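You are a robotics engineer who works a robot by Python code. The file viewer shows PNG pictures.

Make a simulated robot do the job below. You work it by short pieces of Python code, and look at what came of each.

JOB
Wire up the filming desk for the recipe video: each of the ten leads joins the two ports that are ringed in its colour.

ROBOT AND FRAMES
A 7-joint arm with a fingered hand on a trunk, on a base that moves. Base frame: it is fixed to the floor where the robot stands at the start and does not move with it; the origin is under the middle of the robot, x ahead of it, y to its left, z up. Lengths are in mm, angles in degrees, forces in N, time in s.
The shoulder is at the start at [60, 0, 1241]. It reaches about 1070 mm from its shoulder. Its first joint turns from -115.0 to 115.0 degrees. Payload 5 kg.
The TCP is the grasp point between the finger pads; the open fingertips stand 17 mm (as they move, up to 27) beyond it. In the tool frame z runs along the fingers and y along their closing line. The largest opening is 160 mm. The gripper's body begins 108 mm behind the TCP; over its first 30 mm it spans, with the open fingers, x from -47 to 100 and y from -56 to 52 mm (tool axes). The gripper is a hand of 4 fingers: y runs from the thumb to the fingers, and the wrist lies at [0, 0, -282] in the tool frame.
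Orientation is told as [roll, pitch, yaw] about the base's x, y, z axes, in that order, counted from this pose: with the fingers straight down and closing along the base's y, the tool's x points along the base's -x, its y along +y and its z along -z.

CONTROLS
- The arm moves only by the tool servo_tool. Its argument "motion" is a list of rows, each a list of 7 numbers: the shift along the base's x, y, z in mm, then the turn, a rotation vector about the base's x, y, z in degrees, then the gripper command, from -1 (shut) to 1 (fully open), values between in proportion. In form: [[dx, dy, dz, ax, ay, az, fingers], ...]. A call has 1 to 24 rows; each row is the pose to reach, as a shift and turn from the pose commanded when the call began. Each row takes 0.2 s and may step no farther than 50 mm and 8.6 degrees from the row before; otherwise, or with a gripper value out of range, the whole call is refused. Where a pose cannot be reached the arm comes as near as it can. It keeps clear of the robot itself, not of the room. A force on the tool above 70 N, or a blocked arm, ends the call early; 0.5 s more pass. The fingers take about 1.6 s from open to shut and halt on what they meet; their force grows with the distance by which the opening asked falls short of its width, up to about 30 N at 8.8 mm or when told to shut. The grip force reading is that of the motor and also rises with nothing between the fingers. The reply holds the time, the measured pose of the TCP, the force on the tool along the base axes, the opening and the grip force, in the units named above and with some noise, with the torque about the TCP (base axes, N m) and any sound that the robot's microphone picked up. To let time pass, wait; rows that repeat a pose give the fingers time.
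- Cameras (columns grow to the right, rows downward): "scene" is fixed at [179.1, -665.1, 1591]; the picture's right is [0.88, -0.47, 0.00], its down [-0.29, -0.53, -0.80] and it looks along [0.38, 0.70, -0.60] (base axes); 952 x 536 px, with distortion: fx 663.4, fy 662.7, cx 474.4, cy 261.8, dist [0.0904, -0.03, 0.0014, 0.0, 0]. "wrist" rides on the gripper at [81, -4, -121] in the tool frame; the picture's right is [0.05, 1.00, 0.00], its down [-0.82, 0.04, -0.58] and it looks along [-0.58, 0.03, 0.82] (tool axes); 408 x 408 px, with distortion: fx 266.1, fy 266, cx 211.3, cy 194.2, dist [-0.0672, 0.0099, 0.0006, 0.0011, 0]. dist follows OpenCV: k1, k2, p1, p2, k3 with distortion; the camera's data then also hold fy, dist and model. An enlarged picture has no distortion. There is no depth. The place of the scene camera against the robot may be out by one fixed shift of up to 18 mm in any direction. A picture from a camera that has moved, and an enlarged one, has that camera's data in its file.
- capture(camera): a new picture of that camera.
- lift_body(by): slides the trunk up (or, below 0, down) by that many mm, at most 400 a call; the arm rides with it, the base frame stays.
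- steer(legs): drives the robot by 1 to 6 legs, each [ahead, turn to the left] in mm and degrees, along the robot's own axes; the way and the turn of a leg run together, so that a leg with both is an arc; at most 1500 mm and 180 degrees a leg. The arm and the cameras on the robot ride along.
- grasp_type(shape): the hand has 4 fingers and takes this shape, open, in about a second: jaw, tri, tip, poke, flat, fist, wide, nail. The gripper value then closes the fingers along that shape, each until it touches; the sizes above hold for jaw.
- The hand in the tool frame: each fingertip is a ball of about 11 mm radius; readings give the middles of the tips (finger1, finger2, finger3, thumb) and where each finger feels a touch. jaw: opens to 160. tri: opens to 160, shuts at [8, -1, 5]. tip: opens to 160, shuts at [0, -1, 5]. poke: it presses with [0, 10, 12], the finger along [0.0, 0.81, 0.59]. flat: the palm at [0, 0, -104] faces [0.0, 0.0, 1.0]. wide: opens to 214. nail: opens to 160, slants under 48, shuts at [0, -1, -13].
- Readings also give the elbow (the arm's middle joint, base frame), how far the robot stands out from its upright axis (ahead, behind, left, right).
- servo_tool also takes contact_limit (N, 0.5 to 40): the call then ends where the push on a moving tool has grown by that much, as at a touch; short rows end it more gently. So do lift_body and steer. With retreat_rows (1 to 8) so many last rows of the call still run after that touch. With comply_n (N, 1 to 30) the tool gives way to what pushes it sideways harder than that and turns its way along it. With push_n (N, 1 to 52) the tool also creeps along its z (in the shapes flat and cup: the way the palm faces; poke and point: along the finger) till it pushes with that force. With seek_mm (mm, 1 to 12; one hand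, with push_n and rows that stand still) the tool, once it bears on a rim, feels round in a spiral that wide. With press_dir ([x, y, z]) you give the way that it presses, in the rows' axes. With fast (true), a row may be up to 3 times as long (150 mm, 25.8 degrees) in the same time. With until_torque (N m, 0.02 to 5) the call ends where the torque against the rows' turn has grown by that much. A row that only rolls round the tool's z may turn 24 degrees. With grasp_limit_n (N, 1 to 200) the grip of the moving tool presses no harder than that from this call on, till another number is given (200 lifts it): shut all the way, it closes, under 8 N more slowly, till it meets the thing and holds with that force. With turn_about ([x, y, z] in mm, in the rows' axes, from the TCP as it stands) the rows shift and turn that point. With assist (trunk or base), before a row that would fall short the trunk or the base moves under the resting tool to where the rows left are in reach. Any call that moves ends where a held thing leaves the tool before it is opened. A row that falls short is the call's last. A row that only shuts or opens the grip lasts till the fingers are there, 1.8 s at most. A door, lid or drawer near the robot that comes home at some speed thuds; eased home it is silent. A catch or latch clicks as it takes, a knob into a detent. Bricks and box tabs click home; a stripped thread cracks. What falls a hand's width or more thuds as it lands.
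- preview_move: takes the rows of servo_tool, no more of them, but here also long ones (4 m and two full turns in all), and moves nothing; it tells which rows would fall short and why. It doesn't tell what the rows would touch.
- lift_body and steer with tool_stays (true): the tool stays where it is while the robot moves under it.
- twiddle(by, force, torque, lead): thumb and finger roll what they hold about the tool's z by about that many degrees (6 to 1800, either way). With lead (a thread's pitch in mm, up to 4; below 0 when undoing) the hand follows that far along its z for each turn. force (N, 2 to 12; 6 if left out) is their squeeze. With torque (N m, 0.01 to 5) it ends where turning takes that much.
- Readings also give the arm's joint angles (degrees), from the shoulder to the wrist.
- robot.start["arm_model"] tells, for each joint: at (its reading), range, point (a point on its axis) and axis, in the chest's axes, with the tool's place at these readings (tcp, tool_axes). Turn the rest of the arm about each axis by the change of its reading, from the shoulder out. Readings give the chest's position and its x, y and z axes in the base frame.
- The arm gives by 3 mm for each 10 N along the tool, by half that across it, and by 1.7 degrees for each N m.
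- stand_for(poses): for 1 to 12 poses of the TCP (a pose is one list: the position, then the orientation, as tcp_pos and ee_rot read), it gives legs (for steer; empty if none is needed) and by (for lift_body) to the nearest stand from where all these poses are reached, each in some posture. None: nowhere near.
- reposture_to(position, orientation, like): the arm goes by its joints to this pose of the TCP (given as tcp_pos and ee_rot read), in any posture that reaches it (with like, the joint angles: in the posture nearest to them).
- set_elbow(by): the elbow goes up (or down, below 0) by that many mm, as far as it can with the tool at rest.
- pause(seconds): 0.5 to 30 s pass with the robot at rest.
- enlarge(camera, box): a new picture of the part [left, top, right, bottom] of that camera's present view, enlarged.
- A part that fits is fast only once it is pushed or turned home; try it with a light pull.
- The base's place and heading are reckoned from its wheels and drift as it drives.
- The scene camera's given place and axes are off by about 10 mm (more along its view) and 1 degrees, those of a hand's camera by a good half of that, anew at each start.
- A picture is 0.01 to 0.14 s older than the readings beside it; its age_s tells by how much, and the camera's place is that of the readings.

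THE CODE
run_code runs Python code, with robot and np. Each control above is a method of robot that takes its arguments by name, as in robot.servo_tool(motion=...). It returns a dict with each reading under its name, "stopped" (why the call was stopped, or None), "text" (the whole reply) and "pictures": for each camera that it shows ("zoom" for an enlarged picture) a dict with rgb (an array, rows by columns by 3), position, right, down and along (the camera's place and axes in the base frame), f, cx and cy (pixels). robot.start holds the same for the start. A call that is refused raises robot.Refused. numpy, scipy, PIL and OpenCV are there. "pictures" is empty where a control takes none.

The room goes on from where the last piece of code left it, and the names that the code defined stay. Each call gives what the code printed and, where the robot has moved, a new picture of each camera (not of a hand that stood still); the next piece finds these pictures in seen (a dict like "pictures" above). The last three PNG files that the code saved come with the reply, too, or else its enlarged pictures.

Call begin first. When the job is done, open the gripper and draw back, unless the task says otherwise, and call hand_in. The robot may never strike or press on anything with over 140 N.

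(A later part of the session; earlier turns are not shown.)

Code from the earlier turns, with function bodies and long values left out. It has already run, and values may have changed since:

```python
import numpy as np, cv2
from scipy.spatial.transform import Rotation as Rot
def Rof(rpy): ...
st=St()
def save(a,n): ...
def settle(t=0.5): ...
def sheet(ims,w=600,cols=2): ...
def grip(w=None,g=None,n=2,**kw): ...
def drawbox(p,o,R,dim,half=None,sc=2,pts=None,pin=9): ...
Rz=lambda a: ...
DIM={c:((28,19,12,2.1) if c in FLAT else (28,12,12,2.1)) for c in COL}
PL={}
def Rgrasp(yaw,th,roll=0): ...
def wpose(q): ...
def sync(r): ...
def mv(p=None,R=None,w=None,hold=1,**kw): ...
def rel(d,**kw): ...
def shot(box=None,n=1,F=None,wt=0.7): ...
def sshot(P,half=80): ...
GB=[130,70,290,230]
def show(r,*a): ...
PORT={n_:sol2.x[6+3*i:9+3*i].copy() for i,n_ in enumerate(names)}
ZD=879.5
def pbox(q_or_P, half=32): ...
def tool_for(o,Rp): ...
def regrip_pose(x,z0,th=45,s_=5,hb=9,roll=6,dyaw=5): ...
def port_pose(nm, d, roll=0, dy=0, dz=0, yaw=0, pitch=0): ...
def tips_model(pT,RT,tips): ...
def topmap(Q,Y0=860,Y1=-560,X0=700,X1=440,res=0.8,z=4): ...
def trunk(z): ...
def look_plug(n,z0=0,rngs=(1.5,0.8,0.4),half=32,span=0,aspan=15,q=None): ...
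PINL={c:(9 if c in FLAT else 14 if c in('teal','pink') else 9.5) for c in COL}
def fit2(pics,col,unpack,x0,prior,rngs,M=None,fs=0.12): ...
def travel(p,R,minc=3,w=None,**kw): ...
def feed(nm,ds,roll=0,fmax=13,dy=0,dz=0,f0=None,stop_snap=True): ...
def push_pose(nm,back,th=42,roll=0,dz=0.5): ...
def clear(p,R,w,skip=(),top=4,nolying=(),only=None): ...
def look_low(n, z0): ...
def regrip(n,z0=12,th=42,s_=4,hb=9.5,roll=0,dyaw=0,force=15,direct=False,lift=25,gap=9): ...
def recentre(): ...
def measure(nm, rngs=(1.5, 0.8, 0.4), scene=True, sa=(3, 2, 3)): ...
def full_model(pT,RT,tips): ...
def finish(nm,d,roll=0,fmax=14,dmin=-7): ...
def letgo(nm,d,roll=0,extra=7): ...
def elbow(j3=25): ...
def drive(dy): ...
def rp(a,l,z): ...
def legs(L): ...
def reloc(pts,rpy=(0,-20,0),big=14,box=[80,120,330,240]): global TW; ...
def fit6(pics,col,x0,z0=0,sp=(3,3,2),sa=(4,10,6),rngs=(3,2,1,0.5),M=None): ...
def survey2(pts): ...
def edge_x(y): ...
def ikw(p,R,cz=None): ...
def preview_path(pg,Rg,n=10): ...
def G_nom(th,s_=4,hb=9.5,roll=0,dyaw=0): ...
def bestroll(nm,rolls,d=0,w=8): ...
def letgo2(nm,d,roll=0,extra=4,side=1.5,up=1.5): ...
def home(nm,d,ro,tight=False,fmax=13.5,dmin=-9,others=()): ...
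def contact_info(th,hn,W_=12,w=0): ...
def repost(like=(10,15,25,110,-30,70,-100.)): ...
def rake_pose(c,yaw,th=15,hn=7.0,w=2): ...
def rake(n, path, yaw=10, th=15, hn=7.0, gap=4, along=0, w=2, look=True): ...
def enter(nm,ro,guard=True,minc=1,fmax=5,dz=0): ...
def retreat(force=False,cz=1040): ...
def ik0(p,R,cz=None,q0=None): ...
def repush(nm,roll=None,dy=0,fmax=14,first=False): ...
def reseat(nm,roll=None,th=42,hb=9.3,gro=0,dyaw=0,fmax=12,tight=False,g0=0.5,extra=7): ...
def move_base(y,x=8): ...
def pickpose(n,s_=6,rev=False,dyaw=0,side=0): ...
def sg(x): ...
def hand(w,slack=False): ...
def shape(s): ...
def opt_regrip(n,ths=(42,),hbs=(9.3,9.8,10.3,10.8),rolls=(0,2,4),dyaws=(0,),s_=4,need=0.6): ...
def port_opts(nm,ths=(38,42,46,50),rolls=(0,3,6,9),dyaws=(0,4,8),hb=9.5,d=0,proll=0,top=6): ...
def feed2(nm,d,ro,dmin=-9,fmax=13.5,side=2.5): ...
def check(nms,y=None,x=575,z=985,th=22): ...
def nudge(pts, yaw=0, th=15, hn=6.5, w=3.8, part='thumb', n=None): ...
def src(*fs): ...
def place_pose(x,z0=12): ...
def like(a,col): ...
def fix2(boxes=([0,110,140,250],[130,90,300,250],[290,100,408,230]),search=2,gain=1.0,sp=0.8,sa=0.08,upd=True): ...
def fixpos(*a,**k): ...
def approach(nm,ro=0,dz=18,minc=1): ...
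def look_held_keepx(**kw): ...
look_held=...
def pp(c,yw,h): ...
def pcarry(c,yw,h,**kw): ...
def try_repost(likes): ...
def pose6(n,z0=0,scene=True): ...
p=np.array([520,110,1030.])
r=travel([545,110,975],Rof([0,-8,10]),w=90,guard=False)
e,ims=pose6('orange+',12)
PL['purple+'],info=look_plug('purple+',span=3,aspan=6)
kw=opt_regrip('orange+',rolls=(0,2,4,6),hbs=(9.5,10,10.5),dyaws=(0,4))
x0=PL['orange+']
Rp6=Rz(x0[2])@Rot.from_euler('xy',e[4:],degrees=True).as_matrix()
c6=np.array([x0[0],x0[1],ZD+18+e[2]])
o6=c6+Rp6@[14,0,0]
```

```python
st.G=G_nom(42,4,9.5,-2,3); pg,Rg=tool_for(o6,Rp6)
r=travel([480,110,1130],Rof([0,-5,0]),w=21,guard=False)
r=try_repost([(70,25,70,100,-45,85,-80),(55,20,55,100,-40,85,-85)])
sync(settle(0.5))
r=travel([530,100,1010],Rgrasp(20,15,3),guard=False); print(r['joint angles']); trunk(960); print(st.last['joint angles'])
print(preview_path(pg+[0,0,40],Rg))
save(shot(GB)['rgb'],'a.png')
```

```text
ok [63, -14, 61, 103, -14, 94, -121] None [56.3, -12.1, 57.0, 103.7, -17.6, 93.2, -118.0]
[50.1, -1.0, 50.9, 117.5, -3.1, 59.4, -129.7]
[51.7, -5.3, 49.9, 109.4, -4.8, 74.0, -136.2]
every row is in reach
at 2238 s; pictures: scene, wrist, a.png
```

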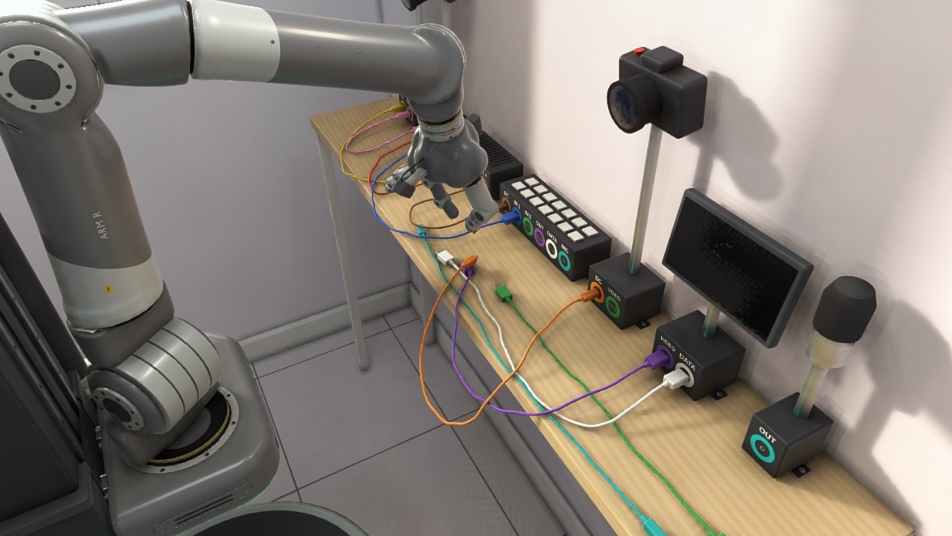

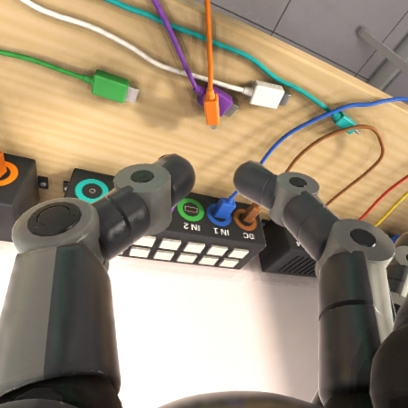

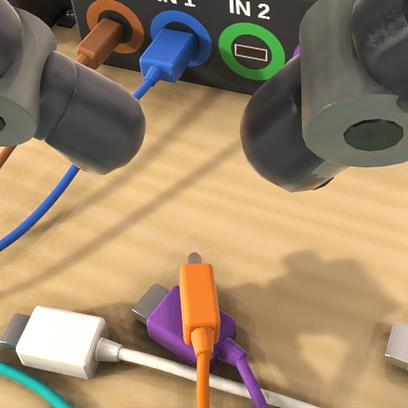

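```python
def fit6(col,o0,R0,scene=True,sp=(1,2,1.5,4,4,3),rngs=(2,1,0.5)):
    c=o0-R0@[14,0,0]; q=shot(pbox(c,26)); pics=[q]
    if scene: pics.append(sshot(c,45))
    def un(e):
        R=R0@Rot.from_euler('zxy',e[3:],degrees=True).as_matrix(); return c+R0@e[:3]+R@[14,0,0],R,DIM[col]
    M=full_model(*wpose(q),q['tips']) if scene else tips_model(*wpose(q),q['tips'])
    e,info=fit2(pics,col,un,np.zeros(6),lambda e:0.3*e/np.array(sp),rngs,M)
    print('fit6',e.round(1),[(len(d[1]),d[3]) for d in info['D']],info['inl']); o,R,_=un(e)
    return o,R,[drawbox(d[0],o,R,DIM[col],sc=400,pts=d[2],half=int(24*d[0]['f']/np.linalg.norm(o-d[0]['position'])),pin=PINL[col]) for d in info['D']]
Gw=G_nom(42,4,9.5,-2,3); st.G=Gw; pg,Rg=tool_for(o6,Rp6); st.n='orange+'
r=travel(pg+[0,0,35],Rg,guard=False); print(r['joint angles'],preview_path(pg,Rg)); sync(settle(0.5)); fixpos()
o6,Rp6,ims=fit6('orange',o6,Rp6); pg,Rg=tool_for(o6,Rp6)
r=mv(pg+[0,0,14],Rg,step=6); r=mv(pg+[0,0,5],Rg,step=4,hold=2); print(r['joint angles'],r['mean force'],r.get('touch')); fixpos()
o6,Rp6,im2=fit6('orange',o6,Rp6)
save(sheet(ims+im2,400,4),'a.png')
```

```text
[47.5, -6.2, 38.7, 126.8, 31.7, 51.4, -168.8] every row is in reach
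fix2 [0.37 0.55 0.33] [ 0.16 -0.07  0.24] [('S_teal', 0.67), ('P_brown', 0.6), ('S_brown', 0.66), ('S_blue', 0.73)]
fit6 [ 0.5  0.1 -0.2 -0.3  0.1 -0.7] [(89, 89), (80, 80)] 162
[46.5, -3.6, 38.7, 130.1, 36.3, 45.1, -170.4] [-0.27, 0.17, -0.11] None
fix2 [-0.47 -0.38 -0.32] [ 0.23  0.15 -0.13] [('P_brown', 0.79), ('S_brown', 0.55), ('S_blue', 0.7), ('S_green', 0.69)]
fit6 [ 0.5  0.6 -0.3  2.5  1.1 -0.9] [(73, 74), (13, 36)] 67
at 2242 s; pictures: scene, wrist, a.png
```

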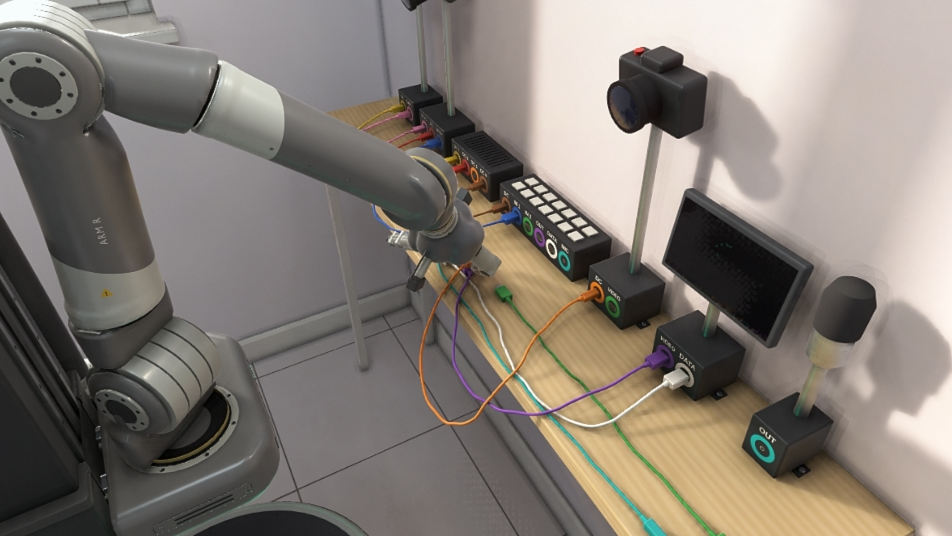

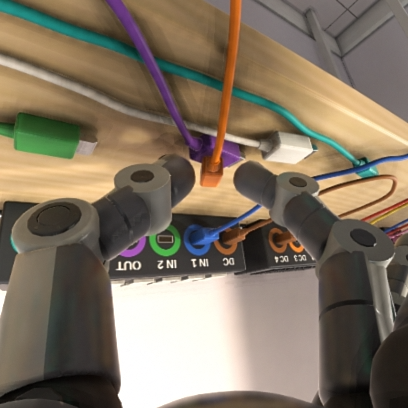

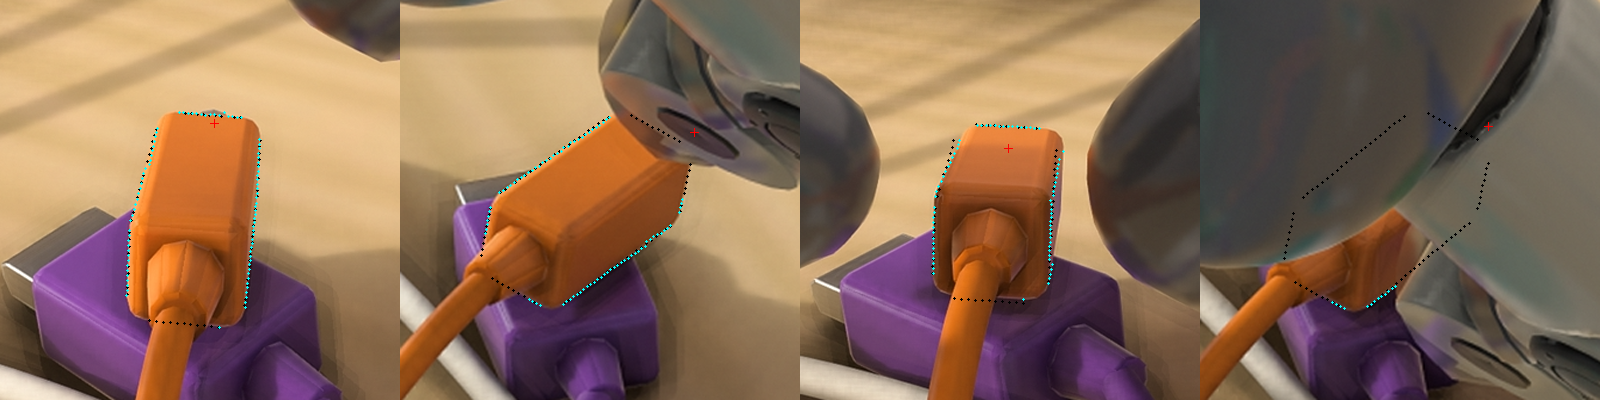

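```python
c6=o6-Rp6@[14,0,0]; Rp6=Rp6@Rz(-2.3); c6=c6-Rp6@[0.3,0.3,0]; o6=c6+Rp6@[14,0,0]
st.G=Gw; pg,Rg=tool_for(o6,Rp6); r=mv(pg,Rg,step=3,hold=2); print(r['mean force'],r.get('touch'),r['joint angles'])
ims=[shot(GB)['rgb']]
if np.linalg.norm(r['mean force'])<2.5:
    st.col='orange'; r=grip(g=-1,n=2,grasp_limit_n=6); r=grip(g=-1,n=3,grasp_limit_n=14); r=settle(0.6); show(r,'shut'); st.slack=True
    r=rel([0,0,25],step=5,hold=2); print(r['stopped'],r['grip_width'],r['finger_force'])
    ims+=look_held(rngs=(2,1,0.5))['im']; del PL['orange+']
save(sheet(ims+[shot(GB)['rgb']],400,4),'a.png')
```

```text
[0.47, 0.33, -0.25] None [46.4, -3.1, 38.2, 131.0, 38.8, 44.4, -173.0]
shut w 8.3 gf 13.4 F [-0.11, -0.1, 0.43] tips [0.1, 12.8, 5.6] [-0.1, -16.3, 4.0] [29.4, 95.5, 3.6] touch [None, [-0.8, 5.6, 6.0], None, [0.4, -6.1, 4.4]] 
None 8.3 13.9
held d [0.39 0.38 0.77] [-1.16  1.8  -1.16] 24 27 sd [0.3 0.4 1.7 0.6 1.1]
at 2248 s; pictures: scene, wrist, a.png
```

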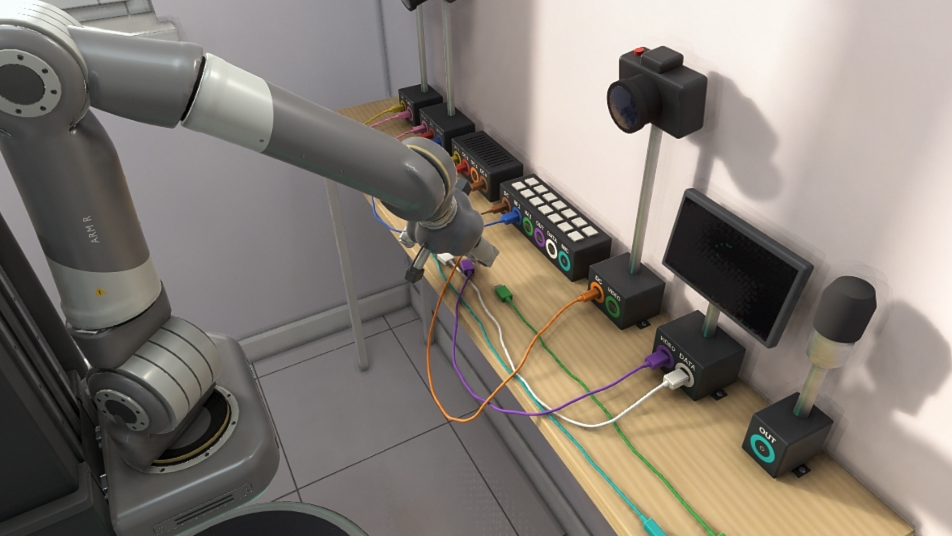

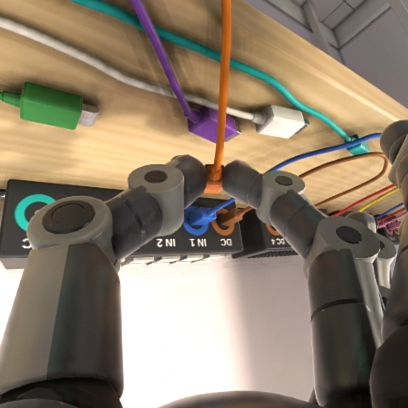

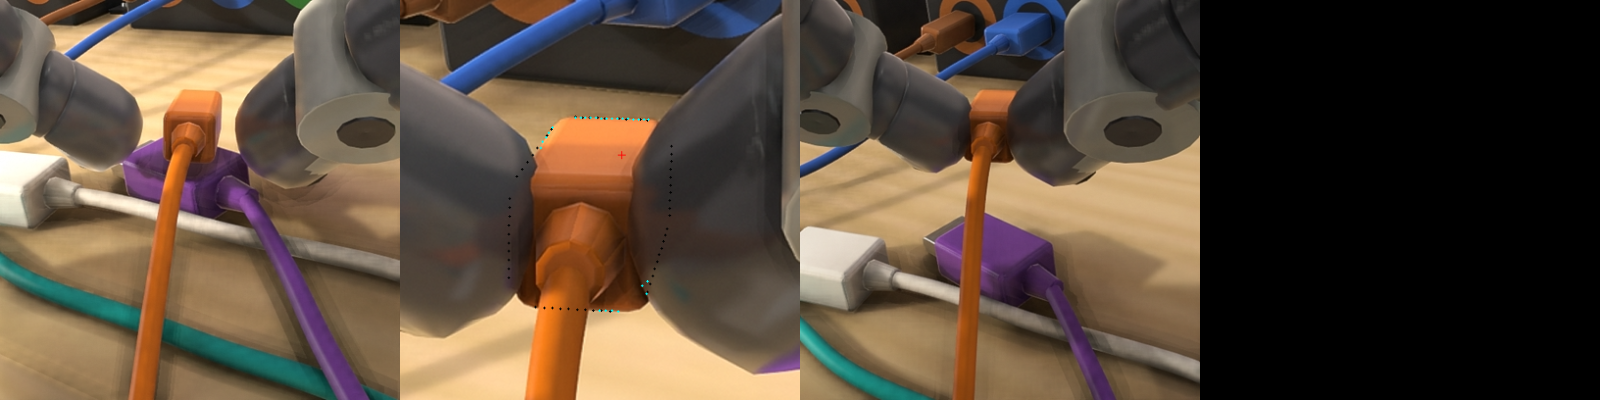

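```python
def carryp(c,yaw,h,pitch=0,roll=0,**kw):
    Rp=Rz(yaw)@Rot.from_euler('yx',[pitch,roll],degrees=True).as_matrix(); pg,Rg=tool_for(np.array([c[0],c[1],ZD+h])+Rp@[14,0,0],Rp); t=preview_path(pg,Rg)
    if 'every row' not in t: raise RuntimeError(t[:200])
    r=travel(pg,Rg,guard=False,**kw); print(c,yaw,h,r['joint angles'],r['grip_width']); return r
r=carryp([580,120],15,80,24,step=10); r=carryp([590,220],5,95,22,step=12); r=carryp([595,330],0,95,12,step=12); r=carryp([600,345],0,80,0,step=10)
sync(settle(0.5)); recentre(); ims=measure('P_orange',rngs=(2,1.2,0.8,0.4)); ims+=measure('P_orange')
ro=bestroll('P_orange',(-4,-2,0,2,4,6),d=3)
save(sheet(ims,400,4),'a.png')
```

```text
[580, 120] 15 80 [45.5, -0.1, 49.6, 112.7, -5.9, 57.0, -122.3] 8.3
[590, 220] 5 95 [33.3, 4.2, 55.4, 108.2, -23.5, 55.5, -85.1] 8.3
[595, 330] 0 95 [12.7, 10.4, 53.6, 106.7, -50.2, 52.0, -45.6] 8.3
[600, 345] 0 80 [4.2, 9.3, 48.5, 115.4, -72.4, 42.9, -17.6] 8.6
recentre -0.3
fix2 [-0.79 -1.14 -0.05] [-0.17  0.12 -0.  ] [('S_brown', 0.79), ('S_blue', 0.71), ('P_yellow', 0.72), ('P_red', 0.66), ('P_orange', 0.71), ('P_brown', 0.71), ('A_blue', 0.73)]
scene [-0.44 -0.38  0.27] 4
measure [ 0.04  0.26 -0.04 -1.51 -0.22  0.31] [(23, 27), (35, 38)] 56 sd [0.1 0.4 0.5 1.5 1.3 1.3]
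fix2 [ 0.01 -0.    0.02] [-0.08  0.07 -0.  ] [('S_brown', 0.78), ('S_blue', 0.72), ('P_yellow', 0.71), ('P_red', 0.66), ('P_orange', 0.7), ('P_brown', 0.71), ('A_blue', 0.73)]
scene [-0.42 -0.36  0.25] 4
measure [ 0.    0.05 -0.06 -0.41 -0.15 -0.12] [(23, 27), (35, 38)] 53 sd [0.1 0.4 0.5 1.5 1.3 1.4]
-4 [(-0.1, 'finger', 'boot_P_red'), (0.2, 'thumb', 'plug_P_brown')]
-2 [(-0.3, 'thumb', 'plug_P_brown'), (1.0, 'finger', 'boot_P_red')]
0 [(-0.8, 'thumb', 'plug_P_brown'), (0.7, 'thumb', 'boot_P_brown')]
2 [(-1.3, 'thumb', 'plug_P_brown'), (-0.2, 'thumb', 'boot_P_brown')]
4 [(-1.8, 'thumb', 'plug_P_brown'), (-1.2, 'thumb', 'boot_P_brown')]
6 [(-2.3, 'thumb', 'boot_P_brown'), (-2.2, 'thumb', 'plug_P_brown')]
at 2255 s; pictures: scene, wrist, a.png
```

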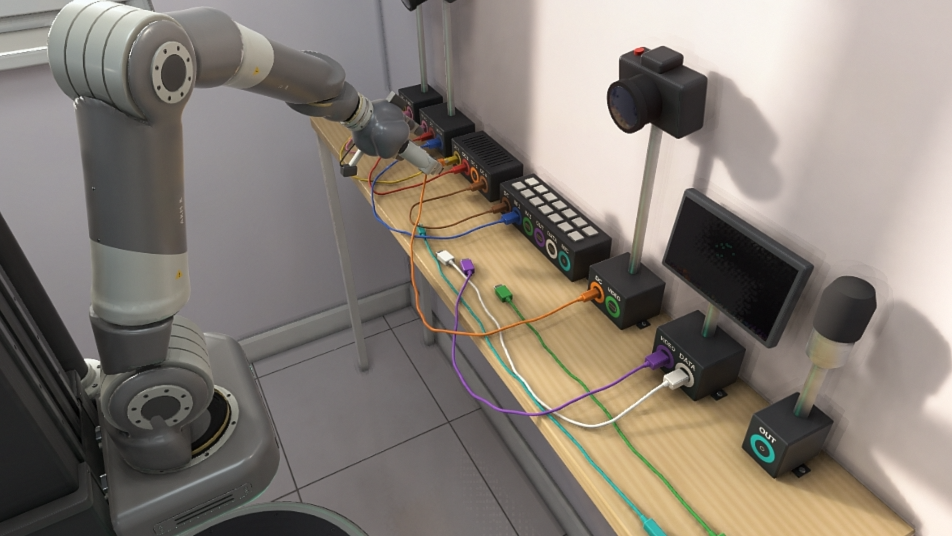

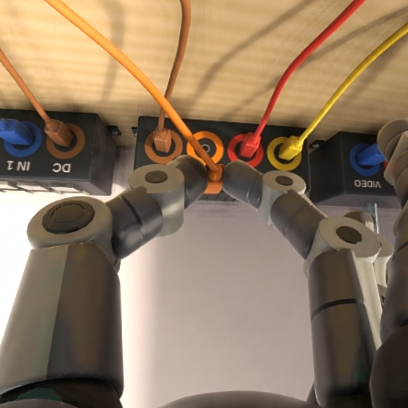

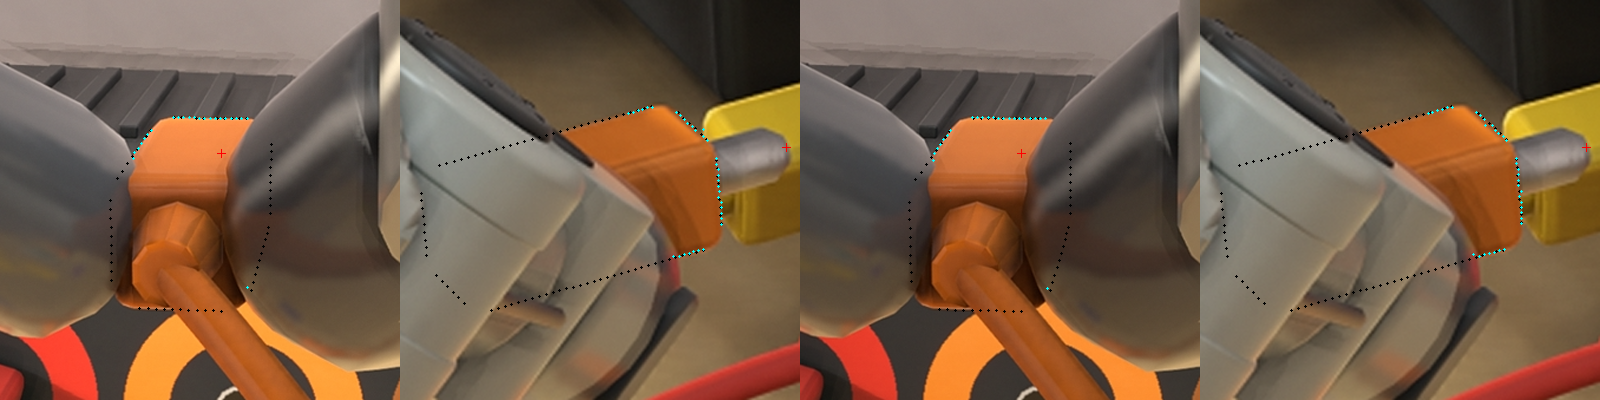

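```python
ro=-3
for d in (22,16,12,8,5,2): print(d,clear(*tool_for(*port_pose('P_orange',d,ro)),8,top=3))
r=travel(*tool_for(*port_pose('P_orange',30,ro,dz=24)),guard=False); ims=measure('P_orange')
ims+=approach('P_orange',ro,minc=-0.5); print(st.last.get('touch'))
save(sheet(ims+[shot(GB)['rgb']],380,5),'a.png')
```

```text
22 [(2.2, 'idleRs', 'desk'), (5.7, 'thumb', 'boot_P_brown'), (7.1, 'finger', 'boot_P_red')]
16 [(2.2, 'idleRs', 'desk'), (3.2, 'thumb', 'boot_P_brown'), (3.4, 'finger', 'boot_P_red')]
12 [(1.6, 'finger', 'boot_P_red'), (2.2, 'idleRs', 'desk'), (2.3, 'thumb', 'boot_P_brown')]
8 [(0.6, 'finger', 'boot_P_red'), (2.1, 'thumb', 'boot_P_brown'), (2.2, 'idleRs', 'desk')]
5 [(0.4, 'finger', 'boot_P_red'), (0.9, 'thumb', 'plug_P_brown'), (2.1, 'finger', 'plug_P_red')]
2 [(-0.5, 'thumb', 'plug_P_brown'), (-0.0, 'finger', 'plug_P_red'), (0.4, 'finger', 'boot_P_red')]
fix2 [-0.27  0.76  0.79] [ 0.23 -0.04 -0.25] [('S_brown', 0.79), ('P_orange', 0.4), ('P_brown', 0.39), ('A_blue', 0.47), ('P_yellow', 0.42)]
scene [-0.6  -0.4  -0.13] 4
measure [-0.02  0.18 -0.06  0.38 -0.24 -0.72] [(25, 31), (33, 35)] 53 sd [0.1 0.4 0.5 1.5 1.3 1.4]
fix2 [0.06 0.3  0.63] [ 0.16  0.09 -0.01] [('S_brown', 0.8), ('A_blue', 0.37)]
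fix2 [-0.33 -0.69 -0.55] [-0.18  0.    0.04] [('S_brown', 0.76), ('P_orange', 0.4)]
fix2 [ 0.05  0.03 -0.13] [-0.18 -0.06 -0.03] [('S_brown', 0.75), ('P_orange', 0.37)]
scene [-0.31 -0.19  0.05] 4
measure [-0.09 -0.05 -0.26 -0.16 -0.74  0.19] [(23, 27), (26, 31)] 41 sd [0.1 0.3 0.5 1.7 1.3 1.1]
fix2 [0.57 0.06 0.22] [-0.13 -0.22  0.12] [('S_brown', 0.73), ('P_orange', 0.35)]
[1.7, 20.6, 44.8, 110.9, -84.2, 43.6, -13.7] [-0.01, -0.11, -0.05]
[None, [0.3, 6.4, 4.4], None, [0.2, -5.3, 4.4]]
at 2260 s; pictures: scene, wrist, a.png
```

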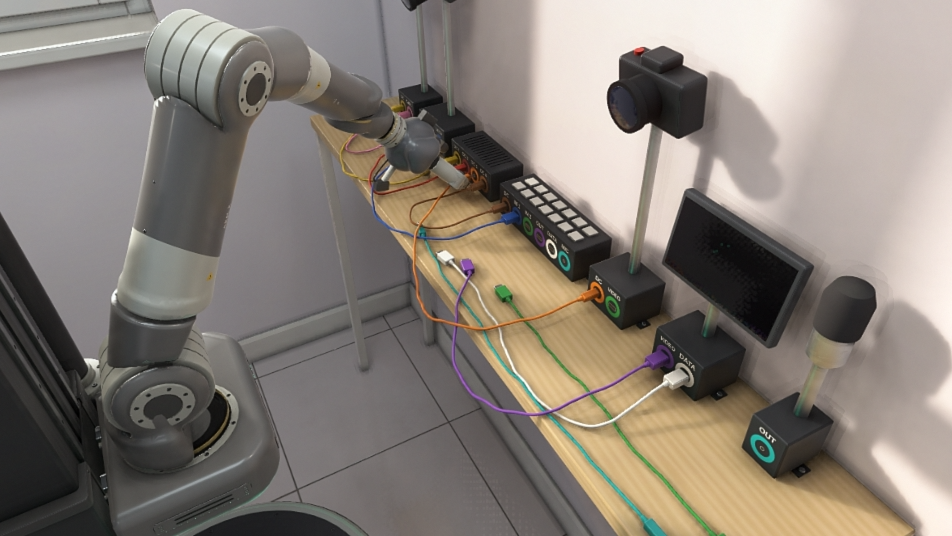

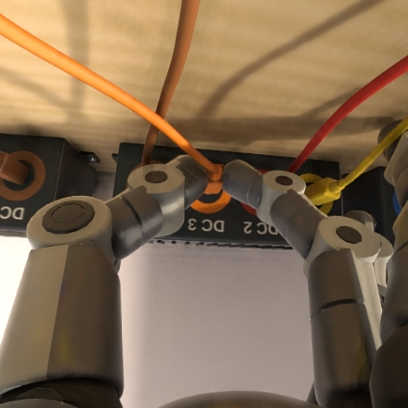

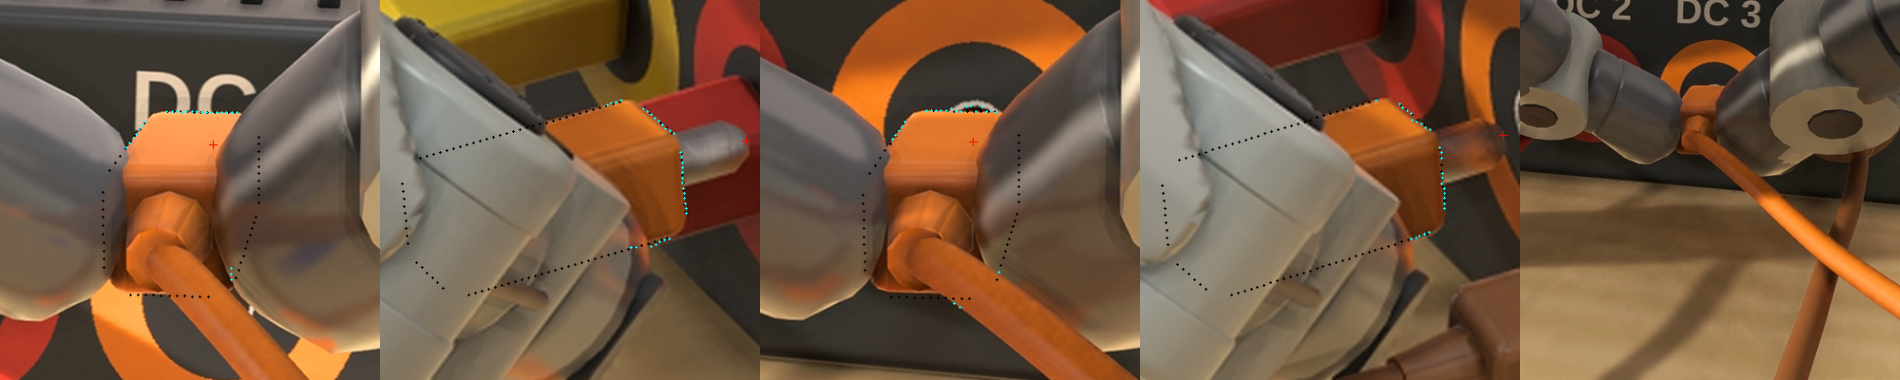

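```python
d=feed('P_orange',[10,8.5,7,5.5,4],ro,fmax=5.5)
save(sheet([sshot(PORT['P_orange'],9)['rgb'],shot(GB)['rgb']],600,2),'a.png'); print(d,st.last.get('touch'))
```

```text
10 [-0.3  0.  -0.1] w 8.6 gf 14.2 idle False False [94.6, 4.5]
8.5 [-0.5  0.1  0.3] w 8.6 gf 14.2 idle False False [94.6, 4.5]
7 [-1.9  0.1  0.4] w 8.6 gf 13.9 idle False False [94.6, 4.5]
5.5 [-3.4  0.4 -0.1] w 8.6 gf 13.9 idle False False [94.6, 4.5]
4 [-4.8 -0.4  0.3] w 8.6 gf 14.3 idle False False [94.6, 4.5]
4 [None, [-0.4, 6.1, 4.6], None, [-0.3, -5.8, 3.9]]
at 2264 s; pictures: scene, wrist, a.png
```

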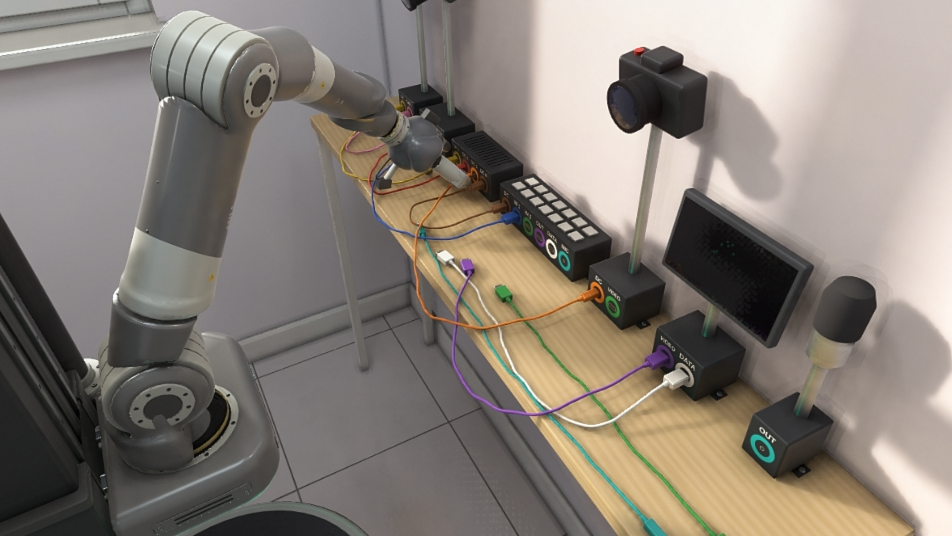

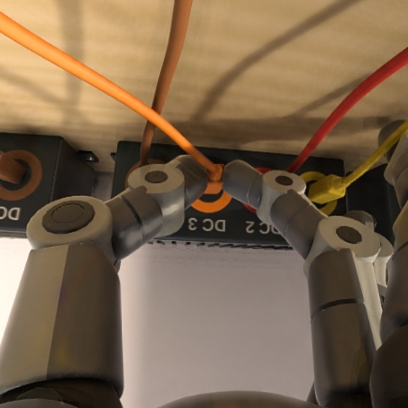

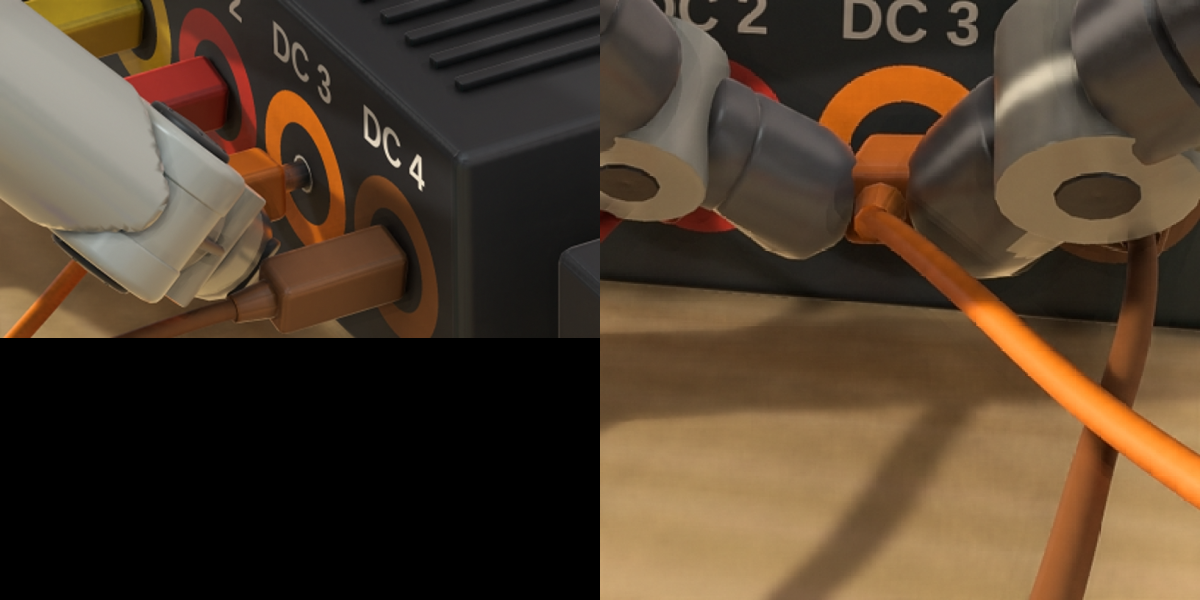

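```python
d=feed2('P_orange',4,ro,fmax=13,side=2.5)
save(sheet([sshot(PORT['P_orange'],9)['rgb'],shot(GB)['rgb']],600,2),'a.png'); print(d)
```

```text
HEARD snap
feed 3:-5/-0.3/0.5 2:-7/0.2/1.0 1:-8/0.2/0.5 0:-9/-0.5/0.9 -1:-10/-1.2/1.1 -2:-12/-1.2/1.1 -3:-11/-1.2/1.6 -4:-12/-0.7/1.8I -5:-12/-1.3/3.1IS w 8.7 13.9 snap [None, [0.3, 9.6, 4.8], [-36.8, 93.7, 11.4], [0.5, -9.7, 3.2]]
-5
at 2273 s; pictures: scene, wrist, a.png
```

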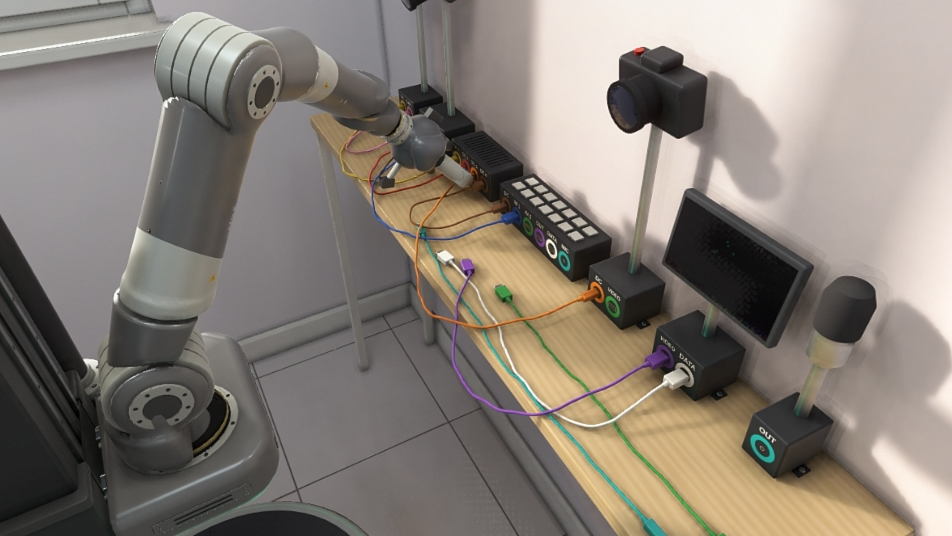

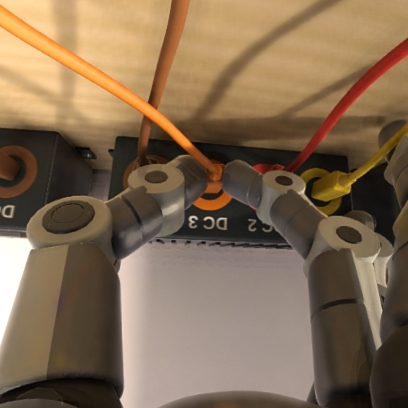

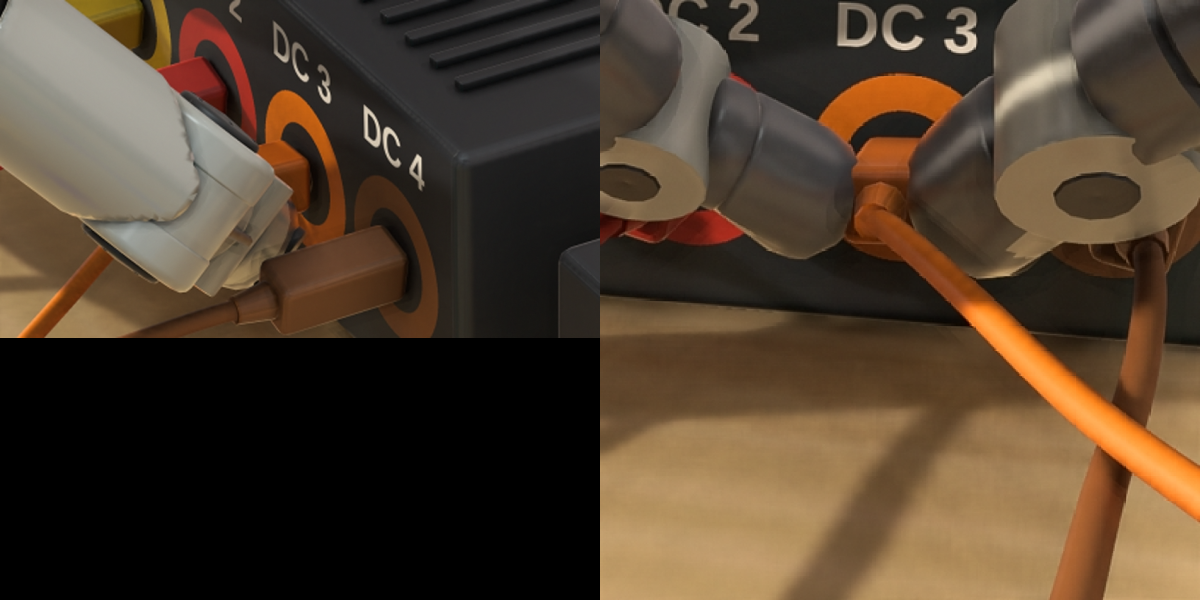

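```python
letgo2('P_orange',d,ro,extra=2,side=-0.5)
r=rel([-12,0,22],step=8); r=grip(40); st.w=40
ims=check(['P_red','P_orange','P_brown'],x=585,z=985)
save(sheet(ims,330,6),'a.png')
```

```text
unloaded at 1.2 [-0.21, 0.56, 3.16]
open [-2.8, 1.19, 2.6] [None, [-0.2, 33.5, 5.6], None, [0.0, -37.2, -1.5]] 14.9
gap P_red [ 0.57  0.45 -0.21 12.25 -0.59 -3.29] 195 217
gap P_orange [ 1.24  0.03  0.11 -2.98  0.67  0.47] 195 213
gap P_brown [ 0.75 -0.29  0.03 17.05 -0.71  3.17] 201 215
at 2284 s; pictures: scene, wrist, a.png
```

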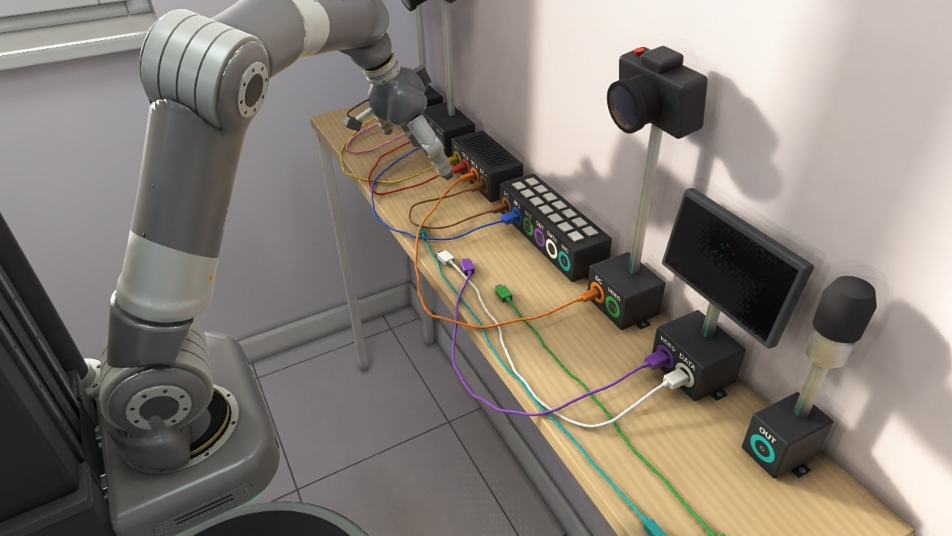

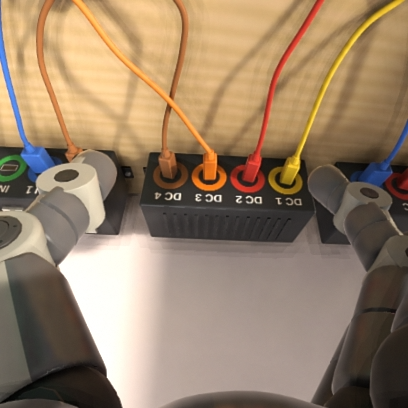

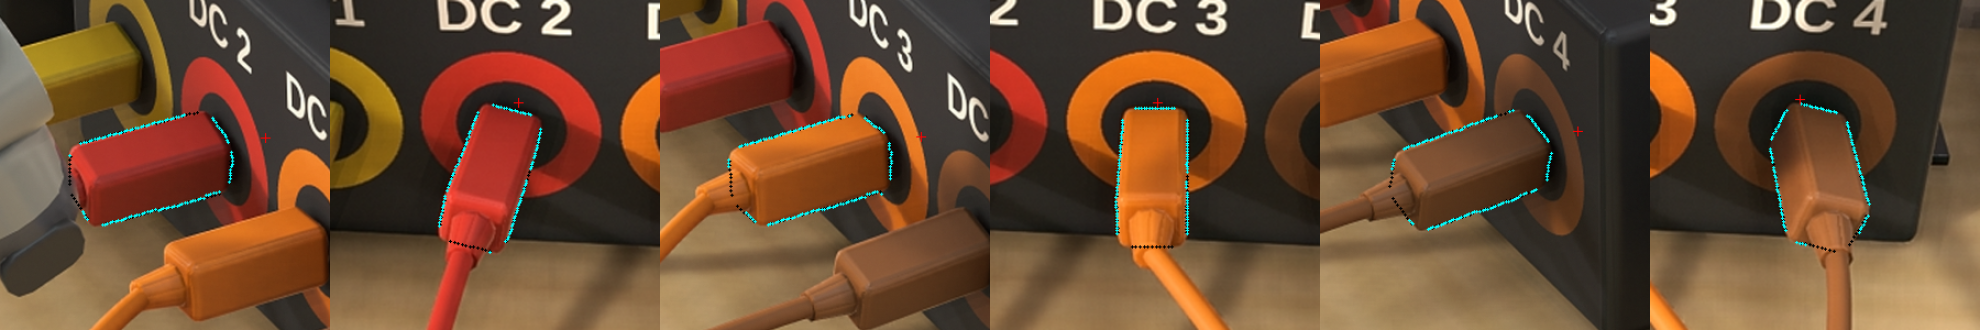

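```python
nm='P_orange'
for r_ in (-4,-2,0,2): print(r_,clear(*push_pose(nm,4,42,r_),8,skip=[(k,b+nm) for k in('finger','thumb','nails') for b in('plug_','boot_')],top=3))
r=grip(20); st.w=20; settle(0.5)
ims=repush('P_orange',-1,0,fmax=13)
save(sheet(ims,400,4),'a.png')
```

```text
-4 [(-2.8, 'finger', 'boot_P_red'), (1.5, 'finger', 'plug_P_red'), (2.6, 'thumb', 'boot_P_brown')]
-2 [(-1.7, 'finger', 'boot_P_red'), (1.7, 'finger', 'plug_P_red'), (1.7, 'thumb', 'boot_P_brown')]
0 [(-0.5, 'finger', 'boot_P_red'), (0.9, 'thumb', 'boot_P_brown'), (1.9, 'finger', 'plug_P_red')]
2 [(0.1, 'thumb', 'boot_P_brown'), (0.5, 'finger', 'boot_P_red'), (2.2, 'finger', 'plug_P_red')]
[(-0.8, 'finger', 'boot_P_red'), (1.9, 'thumb', 'boot_P_brown'), (3.7, 'finger', 'plug_P_red')]
fix2 [-1.26  0.74 -0.93] [-0.02  0.08 -0.2 ] [('S_brown', 0.81), ('S_blue', 0.56), ('P_red', 0.55), ('P_orange', 0.79), ('P_brown', 0.45), ('A_blue', 0.64), ('P_yellow', 0.63)]
at push w 18.1 gf 0.0 F [0.11, -0.16, 0.37] tips [0.5, 18.5, 6.1] [-0.2, -21.9, 4.1] [30.5, 125.0, -14.7] touch None 
push 14:0/-0/0 w6 12:-0/0/-0 w6 10:-0/-0/0 w6 8:-0/0/0 w7 6:-2/0/-0 w9 5:-1/-0/-0 w9 3:-4/-1/-0 w8 2:-5/-0/0 w9 1:-8/-1/-0I w9 0:-10/-0/-0I w9 -1:-10/-1/0I w9
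gap P_orange [ 0.28 -0.03  0.22 -2.13  1.6   0.12] 155 183
at 2312 s; pictures: scene, wrist, a.png
```

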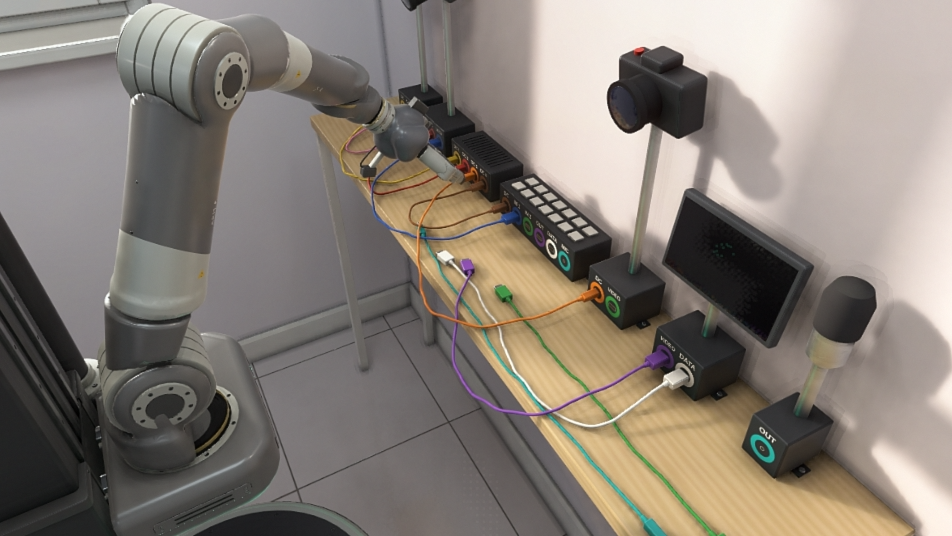

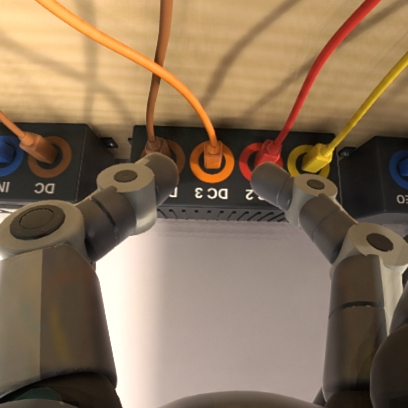

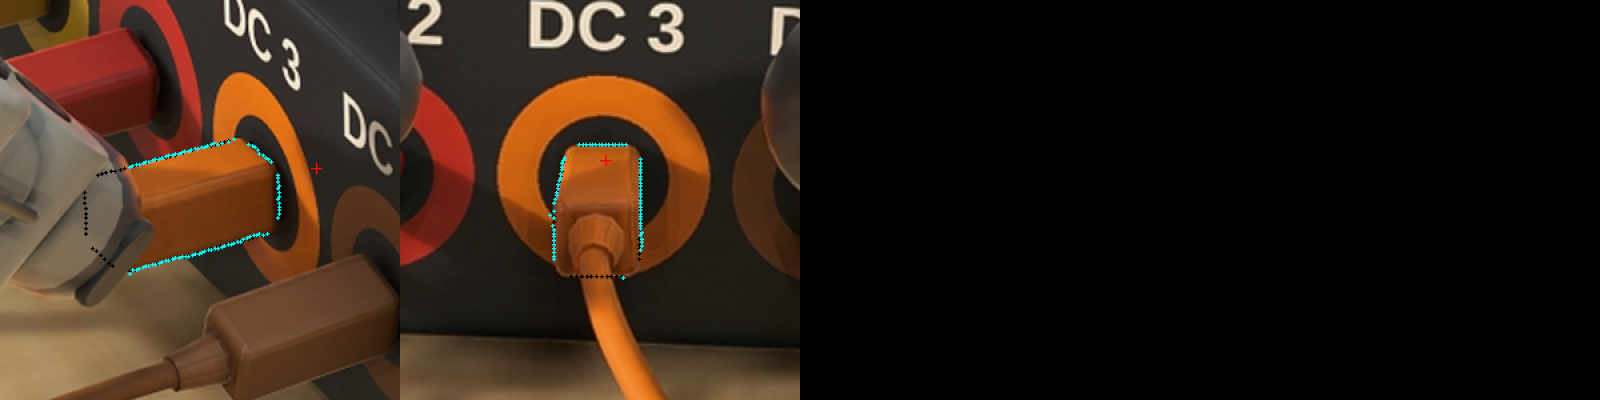

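```python
r=travel([570,330,1020],Rof([0,-15,0]),w=30,guard=False); trunk(1040)
r=travel([560,60,1050],Rof([0,-8,0]),w=120,guard=False); print(r['joint angles'])
Q=survey2([[560,-60,1090],[560,-240,1090],[560,-400,1090]]); print(st.last['joint angles'])
r=travel([520,-430,1000],Rof([0,-5,0]),w=120,guard=False)
z=sshot(np.array([590,-240,ZD+10]),75); im=z['rgb'].copy()
save(topmap(Q,130,-540,X1=440,res=0.55),'a.png'); save(im,'b.png')
```

```text
[42.2, 6.3, 47.2, 104.9, -26.7, 74.2, -102.8]
[63.2, 33.5, 32.1, 62.5, -42.6, 98.0, -154.3]
at 2324 s; pictures: scene, wrist, a.png, b.png
```

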